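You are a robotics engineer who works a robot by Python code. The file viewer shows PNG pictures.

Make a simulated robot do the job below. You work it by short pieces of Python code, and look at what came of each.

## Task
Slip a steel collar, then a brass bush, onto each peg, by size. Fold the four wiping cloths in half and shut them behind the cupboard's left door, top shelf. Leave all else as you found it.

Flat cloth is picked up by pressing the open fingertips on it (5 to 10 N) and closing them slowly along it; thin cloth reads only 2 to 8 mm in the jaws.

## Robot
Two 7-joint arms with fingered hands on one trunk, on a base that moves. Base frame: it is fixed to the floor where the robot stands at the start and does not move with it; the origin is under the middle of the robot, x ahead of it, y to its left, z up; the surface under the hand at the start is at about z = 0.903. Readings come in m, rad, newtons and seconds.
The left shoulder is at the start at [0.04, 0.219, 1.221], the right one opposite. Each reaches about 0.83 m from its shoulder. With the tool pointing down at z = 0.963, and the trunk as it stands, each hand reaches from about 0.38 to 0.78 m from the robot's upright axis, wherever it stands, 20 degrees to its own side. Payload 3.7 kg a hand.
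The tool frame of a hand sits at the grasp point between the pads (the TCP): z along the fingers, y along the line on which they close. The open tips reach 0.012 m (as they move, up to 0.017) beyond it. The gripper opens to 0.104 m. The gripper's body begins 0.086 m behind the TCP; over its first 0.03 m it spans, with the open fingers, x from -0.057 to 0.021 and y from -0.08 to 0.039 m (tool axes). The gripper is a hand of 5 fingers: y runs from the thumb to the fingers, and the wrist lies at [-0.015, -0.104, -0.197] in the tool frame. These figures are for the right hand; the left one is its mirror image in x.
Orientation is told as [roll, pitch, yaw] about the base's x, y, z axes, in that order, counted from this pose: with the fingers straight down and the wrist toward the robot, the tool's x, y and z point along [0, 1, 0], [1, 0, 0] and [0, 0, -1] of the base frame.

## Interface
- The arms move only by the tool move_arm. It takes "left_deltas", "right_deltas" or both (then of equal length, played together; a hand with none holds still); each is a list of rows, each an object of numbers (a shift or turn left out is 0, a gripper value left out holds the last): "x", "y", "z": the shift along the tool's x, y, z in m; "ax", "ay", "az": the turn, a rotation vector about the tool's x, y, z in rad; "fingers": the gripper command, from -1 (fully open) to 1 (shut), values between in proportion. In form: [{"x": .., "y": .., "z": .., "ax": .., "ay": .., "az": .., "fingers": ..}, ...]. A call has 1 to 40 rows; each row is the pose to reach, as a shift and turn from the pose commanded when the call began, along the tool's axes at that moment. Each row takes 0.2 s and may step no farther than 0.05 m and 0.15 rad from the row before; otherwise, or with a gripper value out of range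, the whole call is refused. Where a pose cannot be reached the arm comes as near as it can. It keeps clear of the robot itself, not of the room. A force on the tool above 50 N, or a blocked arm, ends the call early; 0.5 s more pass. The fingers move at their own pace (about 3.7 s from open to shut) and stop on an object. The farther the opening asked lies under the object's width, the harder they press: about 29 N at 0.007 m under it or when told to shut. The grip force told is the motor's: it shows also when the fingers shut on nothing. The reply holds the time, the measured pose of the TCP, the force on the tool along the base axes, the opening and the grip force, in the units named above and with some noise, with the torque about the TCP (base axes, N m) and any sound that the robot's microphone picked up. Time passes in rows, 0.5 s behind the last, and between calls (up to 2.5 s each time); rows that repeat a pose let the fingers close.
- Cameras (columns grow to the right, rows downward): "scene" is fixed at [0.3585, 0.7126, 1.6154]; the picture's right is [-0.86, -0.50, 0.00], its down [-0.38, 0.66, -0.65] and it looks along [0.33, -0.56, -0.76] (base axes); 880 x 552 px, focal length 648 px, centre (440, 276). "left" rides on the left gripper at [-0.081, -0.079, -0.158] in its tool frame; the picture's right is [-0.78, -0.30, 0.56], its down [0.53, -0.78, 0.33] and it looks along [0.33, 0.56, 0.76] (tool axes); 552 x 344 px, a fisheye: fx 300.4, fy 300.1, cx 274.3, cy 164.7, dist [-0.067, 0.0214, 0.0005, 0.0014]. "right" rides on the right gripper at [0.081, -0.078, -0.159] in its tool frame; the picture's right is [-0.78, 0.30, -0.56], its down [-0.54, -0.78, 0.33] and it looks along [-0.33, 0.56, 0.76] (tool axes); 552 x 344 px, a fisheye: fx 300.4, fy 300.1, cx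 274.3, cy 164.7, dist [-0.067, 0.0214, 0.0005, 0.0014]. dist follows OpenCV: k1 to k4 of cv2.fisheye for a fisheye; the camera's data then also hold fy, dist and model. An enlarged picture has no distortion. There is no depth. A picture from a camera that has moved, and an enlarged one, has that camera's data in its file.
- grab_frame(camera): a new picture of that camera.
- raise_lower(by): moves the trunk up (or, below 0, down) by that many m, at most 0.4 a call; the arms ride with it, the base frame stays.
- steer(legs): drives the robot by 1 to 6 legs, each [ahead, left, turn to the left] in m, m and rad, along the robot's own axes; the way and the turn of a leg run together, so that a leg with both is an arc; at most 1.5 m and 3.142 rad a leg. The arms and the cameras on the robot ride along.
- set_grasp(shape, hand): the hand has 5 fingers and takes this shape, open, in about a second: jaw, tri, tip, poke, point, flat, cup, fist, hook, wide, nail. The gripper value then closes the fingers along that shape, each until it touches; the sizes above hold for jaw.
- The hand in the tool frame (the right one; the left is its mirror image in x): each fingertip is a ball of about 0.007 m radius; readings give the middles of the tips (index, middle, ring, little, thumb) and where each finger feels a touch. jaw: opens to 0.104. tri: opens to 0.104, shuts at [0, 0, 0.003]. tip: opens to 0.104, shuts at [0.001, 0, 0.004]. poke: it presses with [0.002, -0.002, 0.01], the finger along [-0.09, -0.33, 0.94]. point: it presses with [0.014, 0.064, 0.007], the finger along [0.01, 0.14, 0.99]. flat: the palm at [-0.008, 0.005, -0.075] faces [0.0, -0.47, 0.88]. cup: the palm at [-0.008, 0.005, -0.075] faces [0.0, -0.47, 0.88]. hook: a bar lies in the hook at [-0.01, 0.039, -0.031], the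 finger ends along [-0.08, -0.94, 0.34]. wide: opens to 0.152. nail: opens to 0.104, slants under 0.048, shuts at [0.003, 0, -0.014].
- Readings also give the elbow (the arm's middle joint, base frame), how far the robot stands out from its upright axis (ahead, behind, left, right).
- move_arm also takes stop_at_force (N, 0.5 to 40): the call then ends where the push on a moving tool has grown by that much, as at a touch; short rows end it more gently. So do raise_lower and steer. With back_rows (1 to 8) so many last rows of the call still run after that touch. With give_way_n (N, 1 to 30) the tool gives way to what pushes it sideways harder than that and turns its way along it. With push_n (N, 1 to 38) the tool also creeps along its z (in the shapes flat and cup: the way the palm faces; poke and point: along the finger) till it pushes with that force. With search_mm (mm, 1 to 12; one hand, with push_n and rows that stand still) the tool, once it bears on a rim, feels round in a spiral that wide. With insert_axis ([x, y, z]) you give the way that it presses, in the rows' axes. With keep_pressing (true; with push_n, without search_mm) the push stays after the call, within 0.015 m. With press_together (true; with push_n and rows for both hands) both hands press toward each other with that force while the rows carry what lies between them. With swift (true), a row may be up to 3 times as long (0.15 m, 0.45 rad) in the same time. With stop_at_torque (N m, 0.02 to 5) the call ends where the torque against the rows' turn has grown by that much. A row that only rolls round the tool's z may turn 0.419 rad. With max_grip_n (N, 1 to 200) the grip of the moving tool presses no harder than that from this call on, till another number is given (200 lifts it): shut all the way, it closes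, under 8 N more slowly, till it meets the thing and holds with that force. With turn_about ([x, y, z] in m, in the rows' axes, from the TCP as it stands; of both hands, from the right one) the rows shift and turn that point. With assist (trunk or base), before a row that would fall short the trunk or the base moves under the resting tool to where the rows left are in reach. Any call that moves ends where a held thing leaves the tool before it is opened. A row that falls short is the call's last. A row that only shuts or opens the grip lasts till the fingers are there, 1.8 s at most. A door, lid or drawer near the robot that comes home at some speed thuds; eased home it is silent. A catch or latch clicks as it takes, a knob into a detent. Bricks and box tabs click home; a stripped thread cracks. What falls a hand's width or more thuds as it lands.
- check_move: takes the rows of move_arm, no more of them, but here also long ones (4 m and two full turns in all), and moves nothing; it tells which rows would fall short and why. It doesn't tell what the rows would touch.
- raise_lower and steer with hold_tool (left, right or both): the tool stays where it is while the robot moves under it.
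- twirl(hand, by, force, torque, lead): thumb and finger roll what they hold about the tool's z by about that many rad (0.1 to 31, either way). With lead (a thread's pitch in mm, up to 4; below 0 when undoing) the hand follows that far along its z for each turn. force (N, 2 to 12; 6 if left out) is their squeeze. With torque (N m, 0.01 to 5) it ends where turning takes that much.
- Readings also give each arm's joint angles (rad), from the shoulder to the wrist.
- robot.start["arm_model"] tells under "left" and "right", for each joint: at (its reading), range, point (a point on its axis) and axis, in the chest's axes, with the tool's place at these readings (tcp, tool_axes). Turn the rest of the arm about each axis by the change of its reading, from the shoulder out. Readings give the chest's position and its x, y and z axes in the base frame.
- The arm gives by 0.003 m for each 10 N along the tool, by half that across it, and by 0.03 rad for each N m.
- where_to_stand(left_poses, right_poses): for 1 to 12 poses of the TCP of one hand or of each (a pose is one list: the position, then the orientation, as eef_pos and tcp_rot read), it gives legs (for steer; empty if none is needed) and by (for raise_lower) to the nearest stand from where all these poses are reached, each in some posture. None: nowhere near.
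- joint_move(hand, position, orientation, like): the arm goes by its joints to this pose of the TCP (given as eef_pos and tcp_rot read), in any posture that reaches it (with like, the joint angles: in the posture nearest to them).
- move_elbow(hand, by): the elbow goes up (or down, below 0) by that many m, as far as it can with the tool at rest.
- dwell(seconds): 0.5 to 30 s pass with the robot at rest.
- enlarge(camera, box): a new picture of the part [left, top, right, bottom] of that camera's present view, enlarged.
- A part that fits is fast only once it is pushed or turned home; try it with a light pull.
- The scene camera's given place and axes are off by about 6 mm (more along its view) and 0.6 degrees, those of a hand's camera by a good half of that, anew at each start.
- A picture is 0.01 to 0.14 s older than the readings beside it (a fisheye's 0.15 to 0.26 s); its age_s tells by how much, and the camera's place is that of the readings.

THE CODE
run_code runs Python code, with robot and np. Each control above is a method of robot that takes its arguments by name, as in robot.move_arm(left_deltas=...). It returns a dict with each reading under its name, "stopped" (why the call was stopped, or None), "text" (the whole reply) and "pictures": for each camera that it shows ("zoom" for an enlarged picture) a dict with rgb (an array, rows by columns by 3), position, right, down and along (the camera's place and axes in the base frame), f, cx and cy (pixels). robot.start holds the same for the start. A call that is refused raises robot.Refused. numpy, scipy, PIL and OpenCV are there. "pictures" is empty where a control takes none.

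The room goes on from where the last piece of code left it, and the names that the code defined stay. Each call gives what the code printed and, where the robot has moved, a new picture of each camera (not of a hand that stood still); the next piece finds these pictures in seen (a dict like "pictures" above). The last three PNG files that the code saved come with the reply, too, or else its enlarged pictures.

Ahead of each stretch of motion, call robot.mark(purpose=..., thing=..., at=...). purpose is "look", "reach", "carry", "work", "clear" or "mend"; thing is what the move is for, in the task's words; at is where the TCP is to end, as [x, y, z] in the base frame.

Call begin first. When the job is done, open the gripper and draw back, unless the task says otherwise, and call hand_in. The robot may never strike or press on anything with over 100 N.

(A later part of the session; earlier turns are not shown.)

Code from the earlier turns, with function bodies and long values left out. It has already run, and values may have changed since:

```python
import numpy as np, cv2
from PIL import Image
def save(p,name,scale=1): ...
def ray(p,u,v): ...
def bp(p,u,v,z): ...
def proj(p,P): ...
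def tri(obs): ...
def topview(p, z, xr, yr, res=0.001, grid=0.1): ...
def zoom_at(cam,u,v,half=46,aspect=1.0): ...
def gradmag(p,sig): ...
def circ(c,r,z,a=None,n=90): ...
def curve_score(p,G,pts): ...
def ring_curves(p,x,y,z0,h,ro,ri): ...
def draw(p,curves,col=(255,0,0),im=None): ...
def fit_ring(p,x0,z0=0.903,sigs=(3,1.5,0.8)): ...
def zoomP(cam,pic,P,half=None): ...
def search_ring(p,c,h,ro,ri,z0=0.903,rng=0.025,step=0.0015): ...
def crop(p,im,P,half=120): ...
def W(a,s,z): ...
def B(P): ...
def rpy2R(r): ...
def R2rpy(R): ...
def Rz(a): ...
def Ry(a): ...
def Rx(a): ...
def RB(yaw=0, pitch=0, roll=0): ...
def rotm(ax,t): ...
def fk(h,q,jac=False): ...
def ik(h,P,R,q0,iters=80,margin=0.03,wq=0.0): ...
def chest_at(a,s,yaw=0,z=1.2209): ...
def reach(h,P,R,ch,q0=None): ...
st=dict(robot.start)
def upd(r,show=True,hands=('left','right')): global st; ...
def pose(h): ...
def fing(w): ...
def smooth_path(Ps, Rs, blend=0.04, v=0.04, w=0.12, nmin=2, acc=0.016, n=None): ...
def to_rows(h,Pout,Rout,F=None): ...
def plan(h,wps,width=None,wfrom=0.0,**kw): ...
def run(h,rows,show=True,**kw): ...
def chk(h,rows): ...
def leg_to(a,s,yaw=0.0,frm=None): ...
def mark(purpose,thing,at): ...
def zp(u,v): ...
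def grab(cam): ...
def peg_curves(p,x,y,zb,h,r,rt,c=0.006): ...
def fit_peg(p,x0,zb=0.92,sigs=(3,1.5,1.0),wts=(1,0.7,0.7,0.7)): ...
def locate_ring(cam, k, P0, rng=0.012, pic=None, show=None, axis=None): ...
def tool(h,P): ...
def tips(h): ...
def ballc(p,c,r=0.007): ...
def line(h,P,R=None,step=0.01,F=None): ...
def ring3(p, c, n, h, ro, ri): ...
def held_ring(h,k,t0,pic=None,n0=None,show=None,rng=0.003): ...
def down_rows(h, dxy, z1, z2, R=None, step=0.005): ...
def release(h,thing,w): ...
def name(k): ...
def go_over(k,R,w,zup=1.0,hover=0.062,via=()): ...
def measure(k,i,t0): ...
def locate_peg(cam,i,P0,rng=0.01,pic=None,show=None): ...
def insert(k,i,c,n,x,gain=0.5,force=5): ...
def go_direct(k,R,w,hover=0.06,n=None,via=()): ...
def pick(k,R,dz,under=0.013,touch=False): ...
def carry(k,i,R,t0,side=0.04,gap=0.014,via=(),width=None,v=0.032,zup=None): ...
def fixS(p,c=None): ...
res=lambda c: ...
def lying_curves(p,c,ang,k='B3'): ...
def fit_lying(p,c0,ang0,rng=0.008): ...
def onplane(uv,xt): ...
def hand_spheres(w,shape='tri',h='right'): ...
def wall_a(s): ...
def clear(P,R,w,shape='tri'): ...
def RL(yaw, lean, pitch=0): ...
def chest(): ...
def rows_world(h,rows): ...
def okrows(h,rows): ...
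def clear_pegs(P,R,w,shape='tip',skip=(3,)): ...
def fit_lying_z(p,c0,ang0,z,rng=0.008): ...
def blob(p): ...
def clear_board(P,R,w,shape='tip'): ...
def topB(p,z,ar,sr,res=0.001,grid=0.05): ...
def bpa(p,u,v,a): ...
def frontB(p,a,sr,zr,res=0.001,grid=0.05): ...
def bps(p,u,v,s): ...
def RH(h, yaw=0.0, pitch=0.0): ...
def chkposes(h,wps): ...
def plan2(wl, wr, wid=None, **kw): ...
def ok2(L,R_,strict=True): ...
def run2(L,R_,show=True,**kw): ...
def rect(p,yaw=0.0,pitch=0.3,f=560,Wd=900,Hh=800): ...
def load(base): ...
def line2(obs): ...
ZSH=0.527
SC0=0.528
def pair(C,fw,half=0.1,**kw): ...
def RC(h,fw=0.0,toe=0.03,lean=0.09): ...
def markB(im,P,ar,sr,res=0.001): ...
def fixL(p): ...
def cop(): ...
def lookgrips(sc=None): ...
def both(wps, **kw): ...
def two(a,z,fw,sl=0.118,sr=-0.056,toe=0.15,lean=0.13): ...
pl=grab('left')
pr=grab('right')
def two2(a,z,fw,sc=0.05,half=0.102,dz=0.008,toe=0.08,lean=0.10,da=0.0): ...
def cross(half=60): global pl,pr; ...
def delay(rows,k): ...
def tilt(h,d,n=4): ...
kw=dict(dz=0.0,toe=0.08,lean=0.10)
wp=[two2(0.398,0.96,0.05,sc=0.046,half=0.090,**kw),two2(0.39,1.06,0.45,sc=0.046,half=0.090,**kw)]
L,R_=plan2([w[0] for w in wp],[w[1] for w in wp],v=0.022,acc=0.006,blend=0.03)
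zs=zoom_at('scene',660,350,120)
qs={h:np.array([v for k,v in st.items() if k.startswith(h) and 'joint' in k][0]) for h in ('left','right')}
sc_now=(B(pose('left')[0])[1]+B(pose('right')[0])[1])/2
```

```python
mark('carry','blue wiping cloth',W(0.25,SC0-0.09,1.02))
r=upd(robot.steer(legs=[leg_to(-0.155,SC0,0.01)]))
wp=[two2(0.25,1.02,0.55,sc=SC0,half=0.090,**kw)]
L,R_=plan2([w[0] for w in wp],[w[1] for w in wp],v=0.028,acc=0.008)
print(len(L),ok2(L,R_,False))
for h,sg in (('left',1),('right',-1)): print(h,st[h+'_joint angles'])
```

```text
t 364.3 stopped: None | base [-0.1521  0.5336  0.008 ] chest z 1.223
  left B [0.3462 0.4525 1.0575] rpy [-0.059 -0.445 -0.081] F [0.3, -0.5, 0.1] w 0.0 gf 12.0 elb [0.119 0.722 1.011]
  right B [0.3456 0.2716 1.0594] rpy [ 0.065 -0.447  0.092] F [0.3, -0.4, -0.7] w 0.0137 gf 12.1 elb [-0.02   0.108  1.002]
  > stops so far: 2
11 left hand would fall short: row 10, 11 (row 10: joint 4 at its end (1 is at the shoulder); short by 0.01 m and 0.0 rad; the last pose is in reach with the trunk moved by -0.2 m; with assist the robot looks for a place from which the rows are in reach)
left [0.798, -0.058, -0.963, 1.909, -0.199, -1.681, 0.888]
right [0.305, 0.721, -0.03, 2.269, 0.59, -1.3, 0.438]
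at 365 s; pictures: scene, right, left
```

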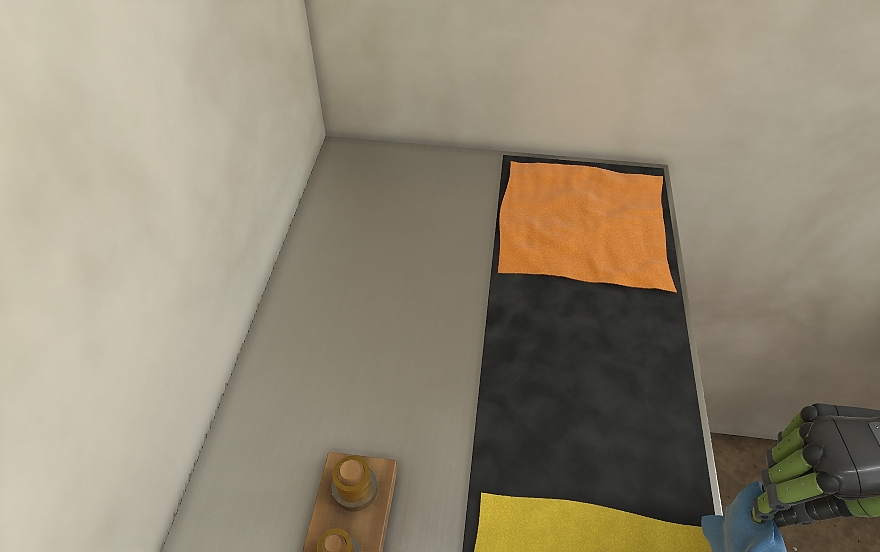

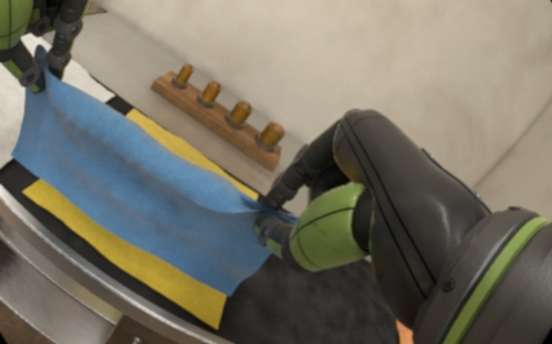

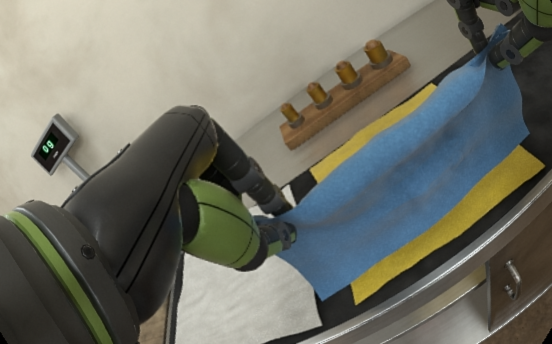

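```python
wp=[two2(0.255,1.04,0.40,sc=SC0,half=0.090,**kw)]
L,R_=plan2([w[0] for w in wp],[w[1] for w in wp],v=0.028,acc=0.008)
print(len(L),ok2(L,R_))
r=run2(L,R_)
assert r['stopped'] is None
mark('carry','blue wiping cloth',W(0.255,SC0-0.09,0.68))
r=upd(robot.raise_lower(by=-0.36))
for h in ('left','right'): print(h,st[h+'_joint angles'])
cross(45)
Image.fromarray(np.vstack([np.array(Image.fromarray(p['rgb']).resize((1104,688),Image.LANCZOS)) for p in (pl,pr)])).save('z1.png')
```

```text
Traceback (most recent call last):
  File "code137", line 3, in <module>
    print(len(L),ok2(L,R_))
                 ~~~^^^^^^
  File "code80", line 10, in ok2
    if strict: assert t.startswith('every row'),t
                      ~~~~~~~~~~~~^^^^^^^^^^^^^
AssertionError: left hand would fall short: row 11 (row 11: joint 4 at its end (1 is at the shoulder); short by 0.005 m and 0.0 rad; the last pose is in reach with the trunk moved by -0.1 m; with assist the robot looks for a place from which the rows are in reach)
right hand would fall short: row 8, 9, 10, 11 (row 8: joint 4 at its end (1 is at the shoulder); short by 0.025 m and 0.0 rad; the last pose is in reach with the trunk moved by -0.15 m; with assist the robot looks for a place from which the rows are in reach)
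left fingertips at the last pose, as now bent (base frame): [[-0.001, 0.666, 1.037], [-0.03, 0.672, 1.093], [-0.039, 0.687, 1.097], [-0.046, 0.698, 1.1], [-0.013, 0.667, 1.032]]
right fingertips at the last pose, as now bent (base frame): [[0.075, 0.509, 1.041], [0.051, 0.48, 1.091], [0.056, 0.463, 1.096], [0.058, 0.45, 1.1], [0.062, 0.501, 1.036]]
at 365 s; pictures: scene
```

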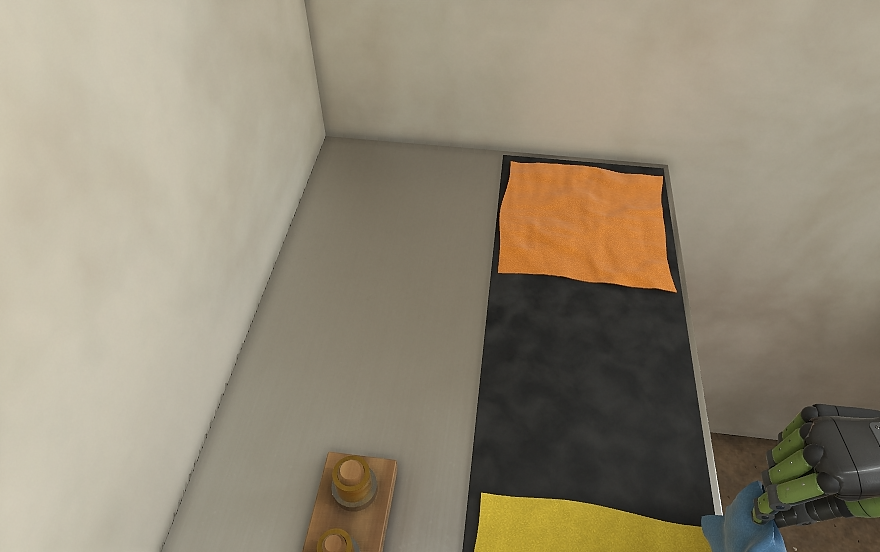

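```python
for a,z,fw in [(0.26,1.0,0.55),(0.26,0.98,0.55),(0.26,0.98,0.7),(0.27,1.0,0.65),(0.255,0.96,0.7)]:
    wp=[two2(a,z,fw,sc=SC0,half=0.090,**kw)]
    L,R_=plan2([w[0] for w in wp],[w[1] for w in wp],v=0.028,acc=0.008)
    t=robot.check_move(left_deltas=L,right_deltas=R_)['text'];print(a,z,fw,[l[:130] for l in t.split('\n') if 'fingertips' not in l])
```

```text
0.26 1.0 0.55 ['every row is in reach']
0.26 0.98 0.55 ['every row is in reach']
0.26 0.98 0.7 ['every row is in reach']
0.27 1.0 0.65 ['every row is in reach']
0.255 0.96 0.7 ['every row is in reach']
at 365 s; pictures: scene
```

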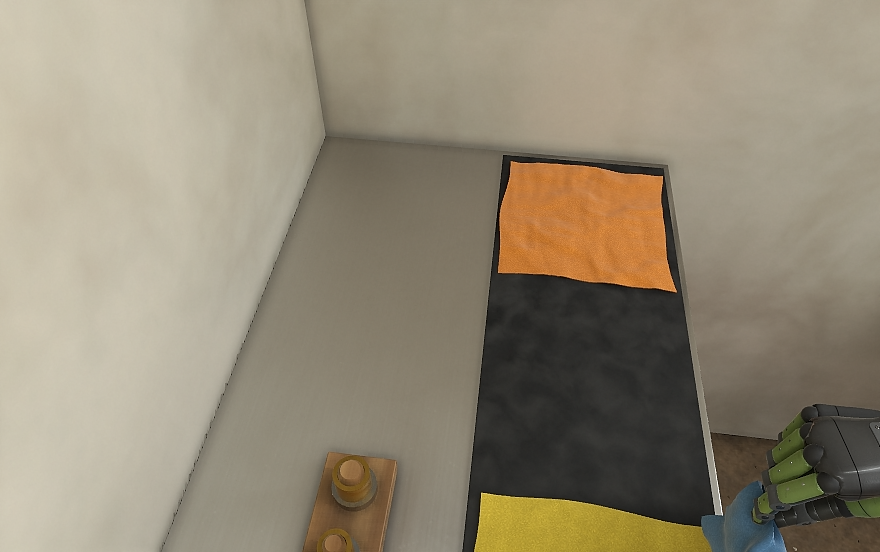

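```python
wp=[two2(0.285,1.035,0.52,sc=SC0-0.04,half=0.090,**kw),two2(0.255,0.99,0.58,sc=SC0,half=0.090,**kw)]
L,R_=plan2([w[0] for w in wp],[w[1] for w in wp],v=0.028,acc=0.008)
print(len(L),ok2(L,R_))
r=run2(L,R_)
assert r['stopped'] is None
mark('carry','blue wiping cloth',W(0.255,SC0-0.09,0.65))
r=upd(robot.raise_lower(by=-0.34))
for h in ('left','right'): print(h,st[h+'_joint angles'])
cross(45)
def both_pics():
    Image.fromarray(np.vstack([np.array(Image.fromarray(p['rgb']).resize((1104,688),Image.LANCZOS)) for p in (pl,pr)])).save('z1.png')
both_pics()
```

```text
Traceback (most recent call last):
  File "code139", line 3, in <module>
    print(len(L),ok2(L,R_))
                 ~~~^^^^^^
  File "code80", line 10, in ok2
    if strict: assert t.startswith('every row'),t
                      ~~~~~~~~~~~~^^^^^^^^^^^^^
AssertionError: right hand would fall short: row 7, 8, 9 (row 7: joint 4 at its end (1 is at the shoulder); short by 0.008 m and 0.0 rad; another posture of the arm reaches the last pose; with assist the robot looks for a place from which the rows are in reach)
left fingertips at the last pose, as now bent (base frame): [[0.0, 0.666, 0.988], [-0.038, 0.668, 1.038], [-0.048, 0.683, 1.042], [-0.055, 0.694, 1.044], [-0.011, 0.667, 0.981]]
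right fingertips at the last pose, as now bent (base frame): [[0.074, 0.509, 0.993], [0.043, 0.477, 1.036], [0.047, 0.459, 1.041], [0.049, 0.446, 1.044], [0.062, 0.501, 0.985]]
at 365 s; pictures: scene
```

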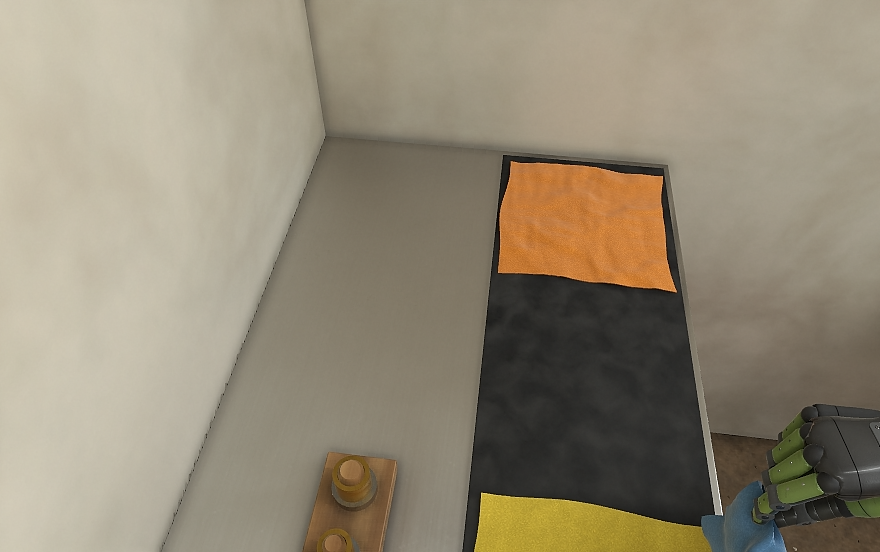

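```python
wp=[two2(0.30,1.02,0.52,sc=SC0-0.05,half=0.090,**kw),two2(0.257,0.99,0.58,sc=SC0,half=0.090,**kw)]
L,R_=plan2([w[0] for w in wp],[w[1] for w in wp],v=0.028,acc=0.008)
print(len(L),ok2(L,R_))
r=run2(L,R_)
assert r['stopped'] is None
mark('carry','blue wiping cloth',W(0.255,SC0-0.09,0.65))
r=upd(robot.raise_lower(by=-0.34))
for h in ('left','right'): print(h,st[h+'_joint angles'])
cross(45)
def both_pics():
    Image.fromarray(np.vstack([np.array(Image.fromarray(p['rgb']).resize((1104,688),Image.LANCZOS)) for p in (pl,pr)])).save('z1.png')
both_pics()
```

```text
11 every row is in reach
t 368.5 stopped: None | base [-0.1521  0.5336  0.008 ] chest z 1.223
  left B [0.2565 0.6178 0.9899] rpy [-0.053 -0.575 -0.084] F [0.1, -0.6, -0.5] w 0.0 gf 12.3 elb [-0.001  0.917  0.975]
  right B [0.2569 0.4375 0.9891] rpy [ 0.051 -0.578  0.109] F [-0.1, -0.3, -0.7] w 0.0137 gf 12.4 elb [-0.093  0.216  0.923]
  > left joints allow a turn about the tool's z of: [5.76, -1.222]
  > right joints allow a turn about the tool's z of: [0.698, -5.585]
  > stops so far: 2
t 373.1 stopped: None | base [-0.1521  0.5336  0.008 ] chest z 0.8824
  left B [0.2555 0.618  0.6512] rpy [-0.052 -0.576 -0.084] F [0.1, -0.6, -0.1] w 0.0 gf 12.1 elb [0.    0.918 0.635]
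  right B [0.2565 0.4378 0.6506] rpy [ 0.051 -0.58   0.109] F [0.1, -0.2, -0.6] w 0.0137 gf 12.0 elb [-0.09   0.216  0.583]
  > stops so far: 2
left [0.398, 0.588, -1.002, 2.478, -0.363, -1.468, 1.049]
right [0.016, 0.358, -0.574, 2.506, -0.312, -1.25, 0.607]
at 373 s; pictures: scene, right, left, z3.png, z1.png
```

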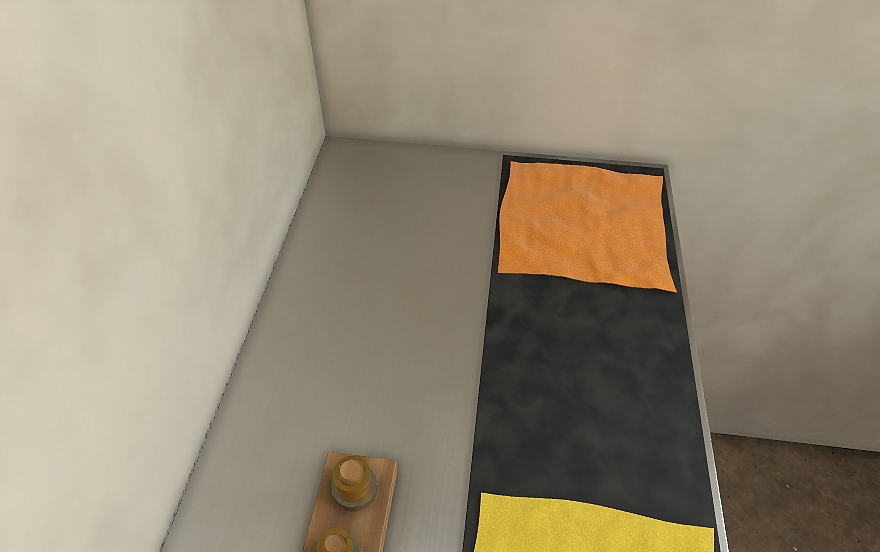

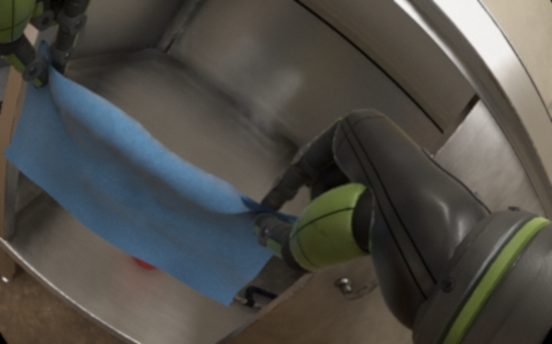

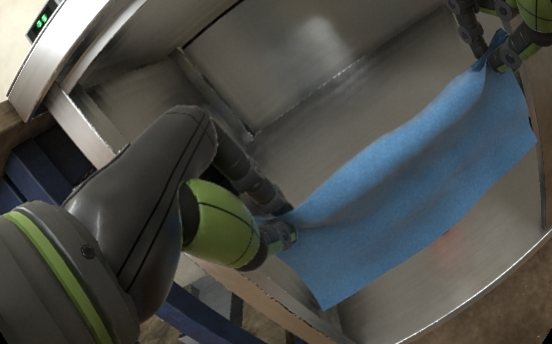

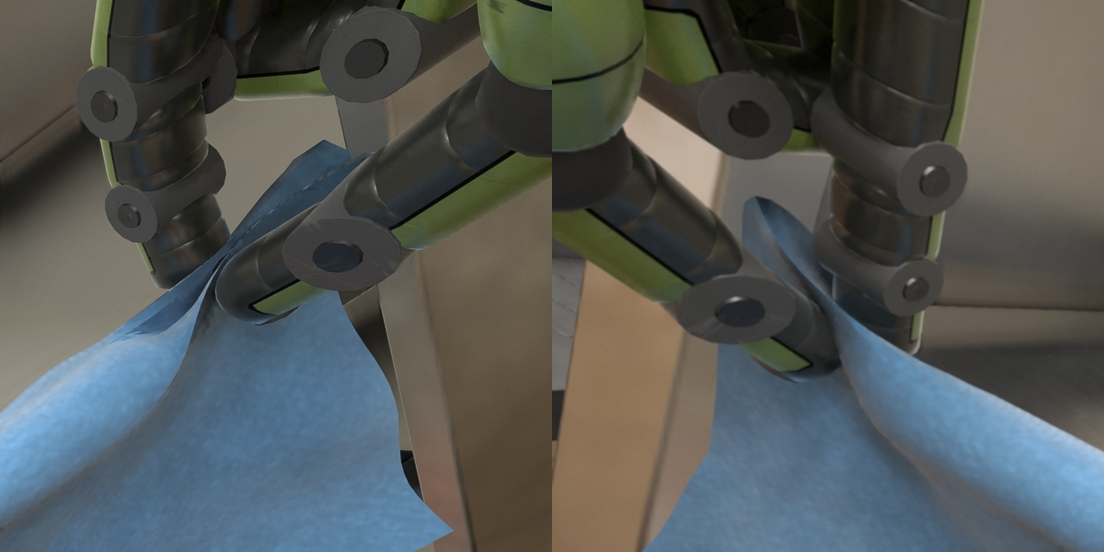

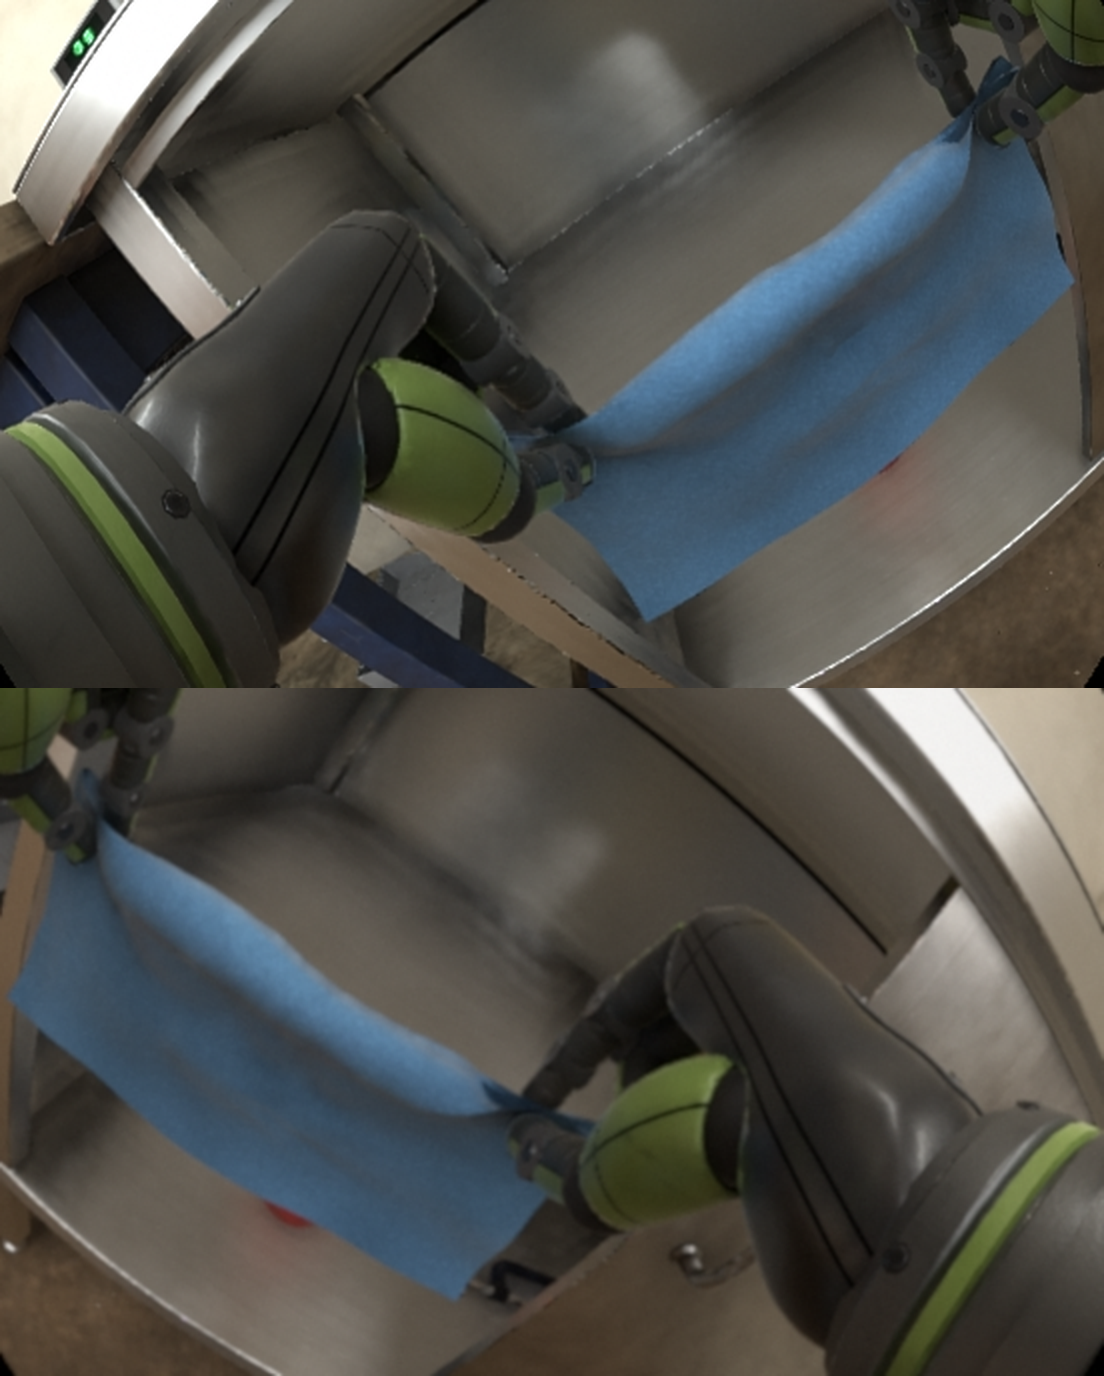

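```python
def overlay(p,segs,scale=2):
    im=np.array(Image.fromarray(p['rgb']).resize((p['rgb'].shape[1]*scale,p['rgb'].shape[0]*scale),Image.LANCZOS)).copy()
    for A_,B_ in segs:
        Pp=np.array([W(*A_)*(1-t)+W(*B_)*t for t in np.linspace(0,1,40)])
        ok=(Pp-np.array(p['position']))@np.array(p['along'])>0.02
        uv=proj(p,Pp)[ok]*scale+(scale-1)/2
        for u,v in uv: cv2.circle(im,(int(round(u)),int(round(v))),1,(0,255,0),-1)
    return im
CUP=[((0.364,0.306,0.2),(0.364,0.306,0.835)),((0.364,0.75,0.2),(0.364,0.75,0.835)),((0.364,0.0,0.835),(0.364,0.75,0.835)),((0.42,0.2,ZSH),(0.42,0.77,ZSH)),((0.90,0.1,ZSH),(0.90,0.77,ZSH)),((0.325,0.0,0.86),(0.325,0.79,0.86))]
Image.fromarray(np.vstack([overlay(fixL(pl),CUP),overlay(pr,CUP)])).save('z1.png')
def simarm(h,poses,q=None):
    q=np.array(st[h+'_joint angles']) if q is None else q;out=[]
    for P,R in poses:
        q,e,pts=reach(h,P,R,chest(),q);el,wr=B(pts[3]),B(pts[5]);t=np.clip((0.364-el[0])/(wr[0]-el[0]),0,1)
        out.append((B(P),e,el,wr,el+t*(wr-el),q))
    return out
path=[(0.26,0.65,0.58),(0.33,0.665,0.7),(0.42,0.67,0.8),(0.5,0.67,0.85),(0.58,0.668,0.85),(0.64,0.665,0.85),(0.68,0.66,0.85),(0.62,0.6,0.8),(0.555,0.557,0.72)]
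for i,h in enumerate(('left','right')):
    for o in simarm(h,[two2(a,z,fw,sc=SC0,half=0.09,**kw)[i] for a,z,fw in path]): print(h,o[0].round(3),round(o[1],3),'elb',o[2].round(3),'wr',o[3].round(3),'at door',o[4].round(3),'q4',o[5][3].round(2))
```

```text
left [0.26  0.618 0.65 ] 0.0 elb [-0.001  0.918  0.638] wr [0.068 0.659 0.757] at door [0.068 0.659 0.757] q4 2.46
left [0.33  0.618 0.665] 0.0 elb [0.023 0.914 0.648] wr [0.126 0.659 0.749] at door [0.126 0.659 0.749] q4 2.27
left [0.42  0.618 0.67 ] 0.0 elb [0.055 0.897 0.658] wr [0.209 0.659 0.733] at door [0.209 0.659 0.733] q4 1.97
left [0.5   0.618 0.67 ] 0.0 elb [0.088 0.869 0.67 ] wr [0.286 0.659 0.722] at door [0.286 0.659 0.722] q4 1.64
left [0.58  0.618 0.668] 0.0 elb [0.128 0.828 0.696] wr [0.366 0.659 0.72 ] at door [0.364 0.66  0.72 ] q4 1.24
left [0.64  0.618 0.665] 0.0 elb [0.158 0.778 0.727] wr [0.426 0.659 0.717] at door [0.364 0.686 0.72 ] q4 0.81
left [0.68  0.618 0.66 ] 0.004 elb [0.184 0.704 0.795] wr [0.462 0.659 0.714] at door [0.364 0.675 0.742] q4 0.13
left [0.62  0.618 0.6  ] 0.0 elb [0.135 0.76  0.691] wr [0.409 0.659 0.663] at door [0.364 0.675 0.668] q4 0.79
left [0.555 0.618 0.557] 0.0 elb [0.093 0.8   0.65 ] wr [0.35  0.659 0.637] at door [0.35  0.659 0.637] q4 1.13
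right [0.26  0.438 0.65 ] 0.0 elb [-0.088  0.218  0.581] wr [0.069 0.393 0.757] at door [0.069 0.393 0.757] q4 2.48
right [0.33  0.438 0.665] 0.0 elb [-0.047  0.222  0.586] wr [0.127 0.393 0.749] at door [0.127 0.393 0.749] q4 2.3
right [0.42  0.438 0.67 ] 0.0 elb [0.002 0.235 0.598] wr [0.21  0.393 0.733] at door [0.21  0.393 0.733] q4 1.99
right [0.5   0.438 0.67 ] 0.0 elb [0.05  0.254 0.618] wr [0.287 0.393 0.722] at door [0.287 0.393 0.722] q4 1.67
right [0.58  0.438 0.668] 0.0 elb [0.105 0.279 0.656] wr [0.367 0.393 0.72 ] at door [0.364 0.392 0.72 ] q4 1.27
right [0.64  0.438 0.665] 0.0 elb [0.146 0.311 0.701] wr [0.427 0.393 0.717] at door [0.364 0.375 0.714] q4 0.85
right [0.68  0.438 0.66 ] 0.0 elb [0.187 0.356 0.792] wr [0.467 0.393 0.713] at door [0.364 0.38  0.742] q4 0.15
right [0.62  0.438 0.6  ] 0.0 elb [0.128 0.314 0.678] wr [0.41  0.393 0.663] at door [0.364 0.38  0.665] q4 0.83
right [0.555 0.438 0.557] 0.0 elb [0.081 0.278 0.635] wr [0.351 0.393 0.637] at door [0.351 0.393 0.637] q4 1.16
at 373 s; pictures: z1.png
```

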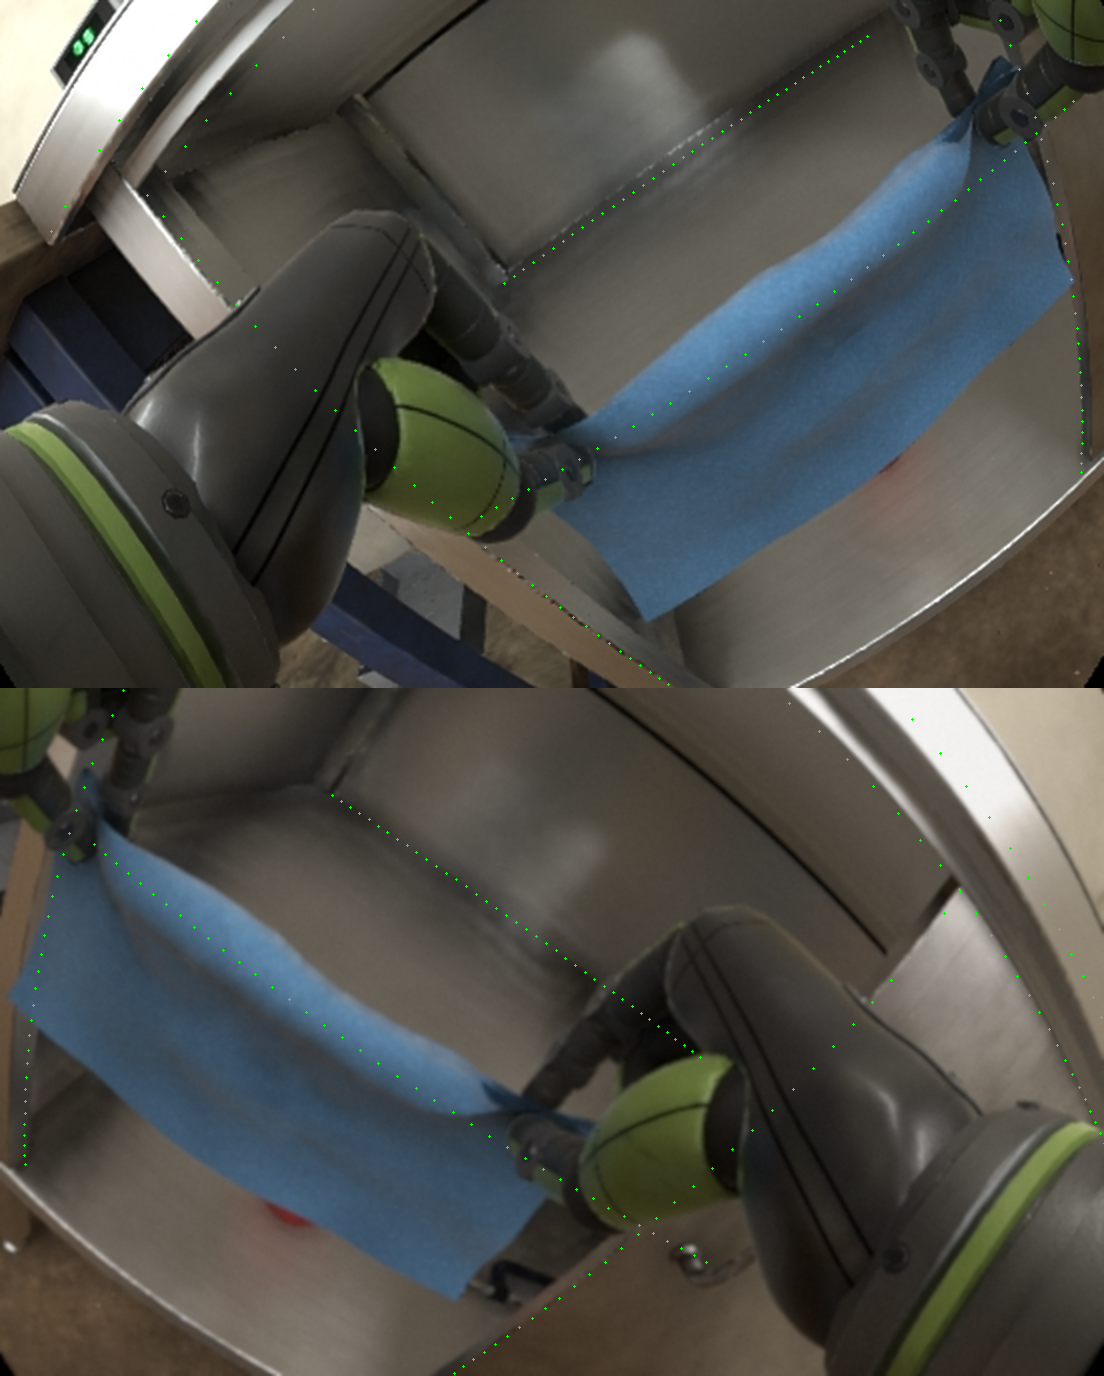

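```python
fl=fixL(pl)
for nm,o in (('left',[(fl,323,310),(pr,5,155)]),('right',[(fl,537,141),(pr,229,306)])):
    X,e=tri(o);print(nm,B(X),np.round(e,4))
path=[(0.36,0.672,0.75),(0.52,0.675,0.85),(0.655,0.668,0.88),(0.635,0.635,0.86),(0.585,0.582,0.80),(0.535,0.557,0.72)]
wp=[two2(a,z,fw,sc=SC0,half=0.090,**kw) for a,z,fw in path]
L,R_=plan2([w[0] for w in wp[:3]],[w[1] for w in wp[:3]],v=0.03,acc=0.006)
print(len(L),ok2(L,R_,False))
```

```text
left [0.2278 0.6343 0.5735] [0.0016 0.0016]
right [0.233  0.4246 0.5839] [0.0027 0.0027]
19 every row is in reach
at 373 s; pictures: scene
```

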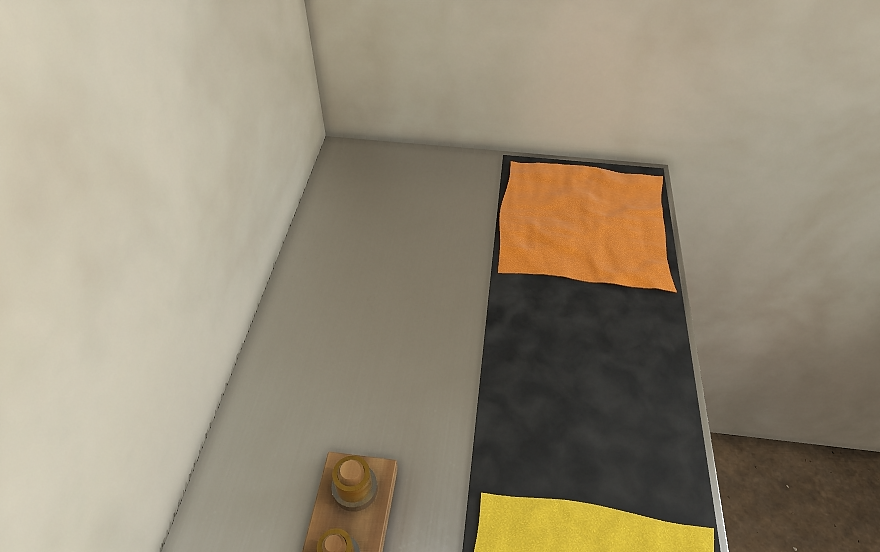

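```python
path=[(0.36,0.665,0.75),(0.52,0.66,0.85),(0.665,0.65,0.90),(0.645,0.612,0.90),(0.585,0.595,0.86)]
wp=[two2(a,z,fw,sc=SC0,half=0.090,**kw) for a,z,fw in path]
L,R_=plan2([w[0] for w in wp],[w[1] for w in wp],v=0.028,acc=0.006,blend=0.02)
print(len(L),ok2(L,R_))
mark('carry','blue wiping cloth',wp[-1][1][0])
r=run2(L,R_)
cross(70);both_pics()
```

```text
24 every row is in reach
t 379.3 stopped: None | base [-0.1521  0.5336  0.008 ] chest z 0.8826
  left B [0.5865 0.6181 0.5947] rpy [-0.009 -0.859 -0.111] F [0.0, -0.5, -0.2] w 0.0 gf 12.4 elb [0.112 0.797 0.665]
  right B [0.5851 0.4361 0.5938] rpy [-0.005 -0.854  0.134] F [0.0, -0.2, -0.9] w 0.0137 gf 11.9 elb [0.092 0.299 0.64 ]
  > left joints allow a turn about the tool's z of: [1.92, -1.745]
  > right joints allow a turn about the tool's z of: [0.349, -1.92]
  > stops so far: 2
at 379 s; pictures: scene, right, left, z3.png, z1.png
```

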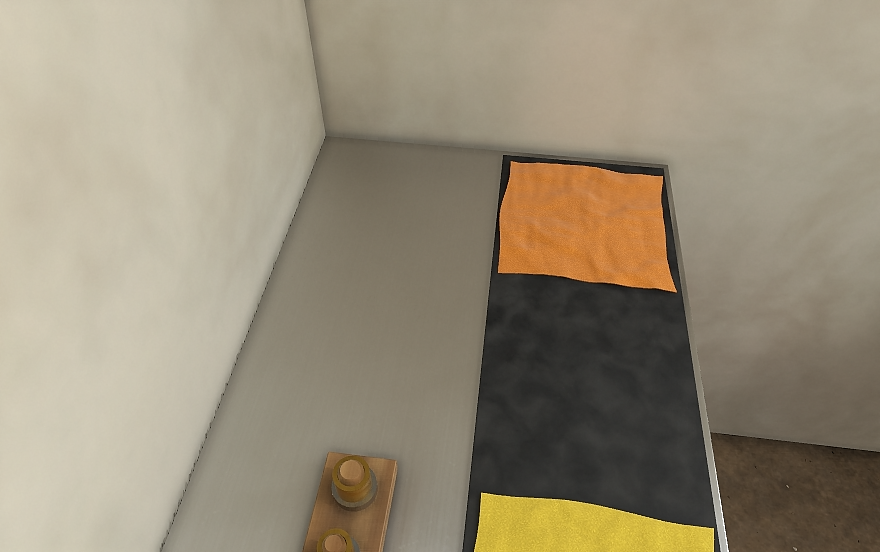

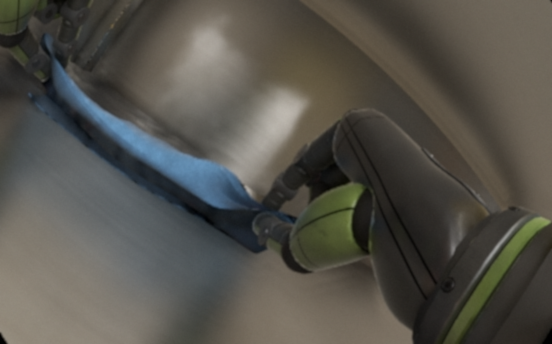

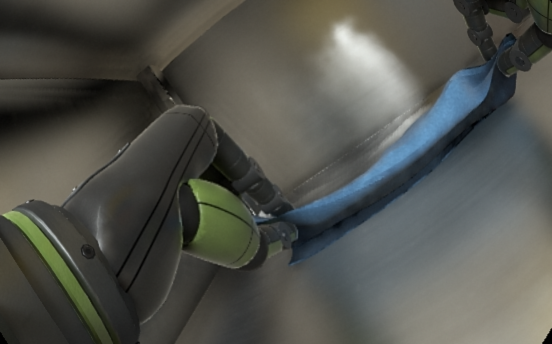

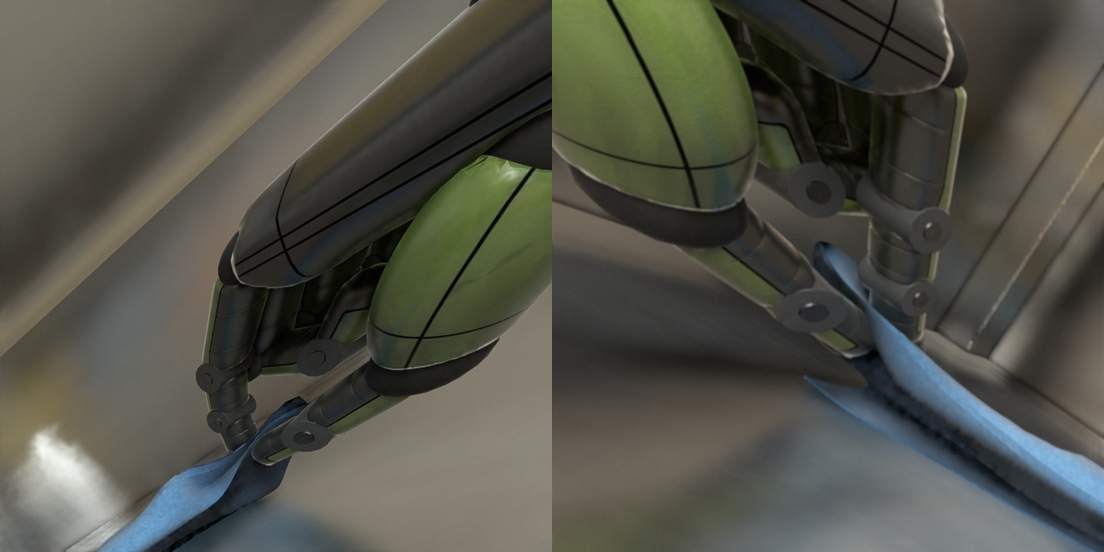

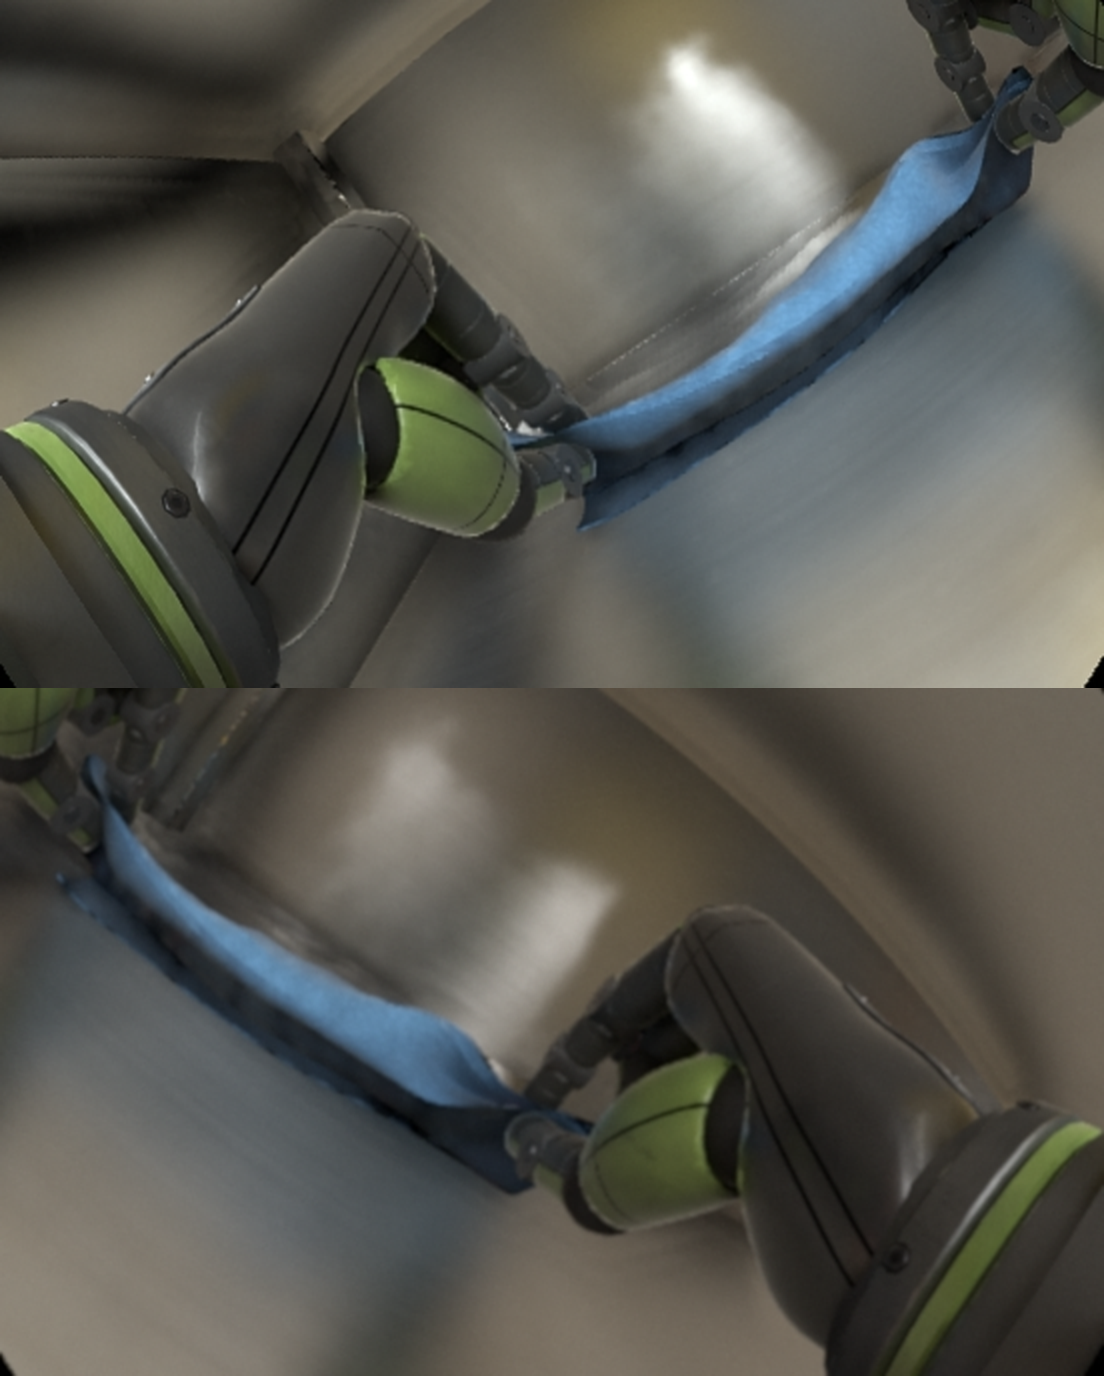

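```python
a_=zoom_at('left',315,240,40);b_=zoom_at('right',55,105,45);c_=zoom_at('left',490,95,45);d_=zoom_at('right',235,225,40)
def bright(im,g=0.6): return (255*(im/255.)**g).astype(np.uint8)
Image.fromarray(bright(np.vstack([np.hstack([a_['rgb'],b_['rgb']]),np.hstack([c_['rgb'],d_['rgb']])]))).save('z1.png')
fl=fixL(pl)
print(B(bp(fl,290,265,ZSH+0.002)),B(bp(pr,28,93,ZSH+0.002)),B(bp(fl,513,98,ZSH+0.002)),B(bp(pr,258,252,ZSH+0.002)))
```

```text
[0.6549 0.6629 0.529 ] [0.6619 0.6965 0.529 ] [0.6766 0.3695 0.529 ] [0.6879 0.3919 0.529 ]
at 379 s; pictures: z1.png
```

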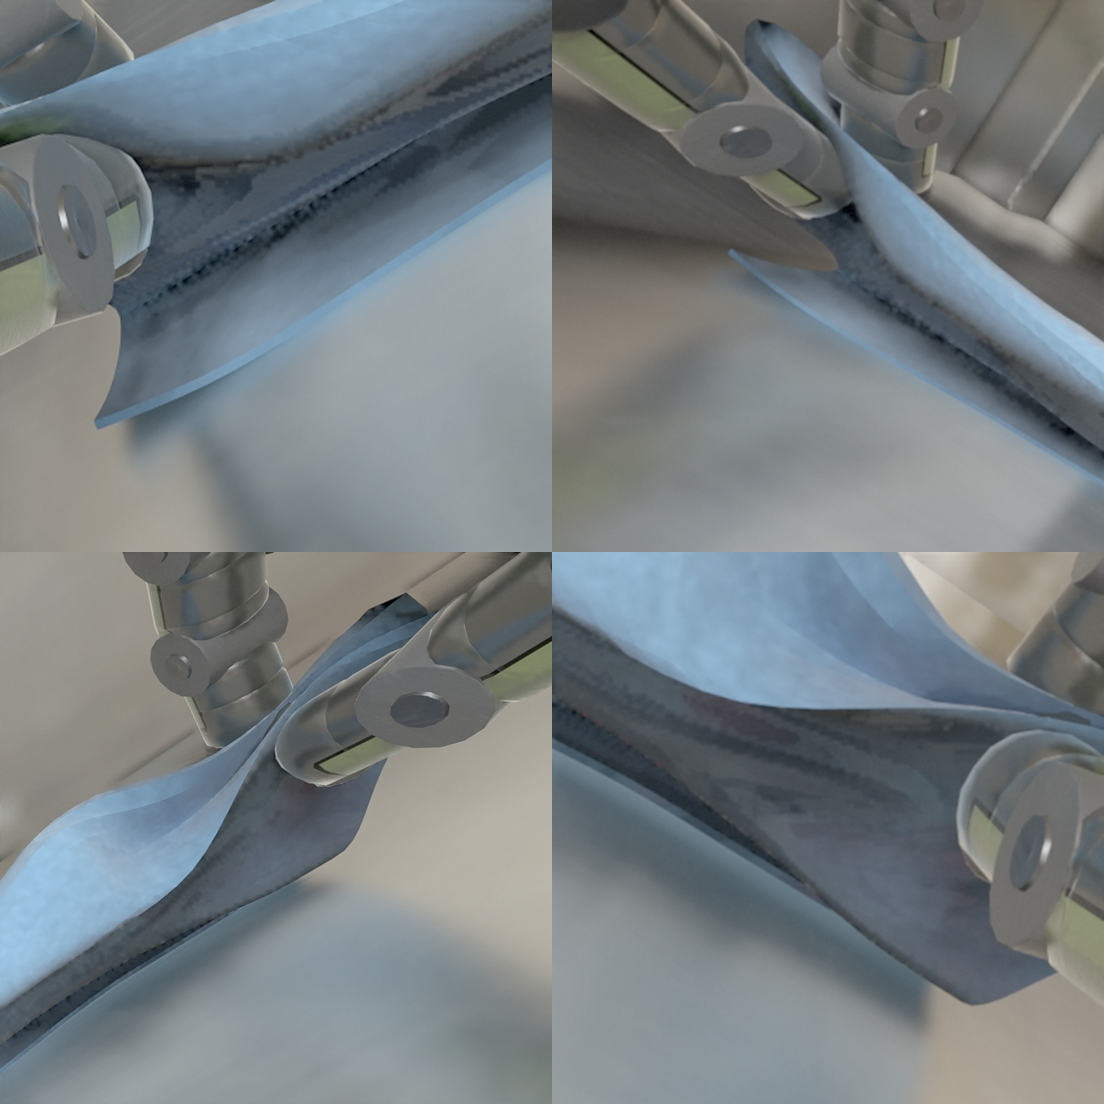

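```python
path=[(0.53,0.592,0.82),(0.495,0.558,0.70)]
wp=[two2(a,z,fw,sc=SC0,half=0.090,**kw) for a,z,fw in path]
L,R_=plan2([w[0] for w in wp],[w[1] for w in wp],v=0.016,acc=0.006,blend=0.02)
print(len(L),ok2(L,R_))
mark('carry','blue wiping cloth',wp[-1][1][0])
r=run2(L,R_)
cross(70);both_pics()
```

```text
10 every row is in reach
t 381.7 stopped: None | base [-0.1521  0.5336  0.008 ] chest z 0.8841
  left B [0.4954 0.6176 0.5627] rpy [-0.031 -0.7   -0.093] F [1.7, 0.6, 7.8] w 0.0 gf 11.9 elb [0.07  0.851 0.644]
  right B [0.4951 0.4376 0.5587] rpy [ 0.033 -0.7    0.115] F [0.1, -0.2, -0.8] w 0.0137 gf 12.5 elb [0.038 0.248 0.613]
  > left_touch: [-, -, -, -, [-0.001, -0.0142, 0.0121]]
  > left joints allow a turn about the tool's z of: [5.76, -1.396]
  > right joints allow a turn about the tool's z of: [0.698, -5.585]
  > stops so far: 2
at 382 s; pictures: scene, right, left, z3.png, z1.png
```

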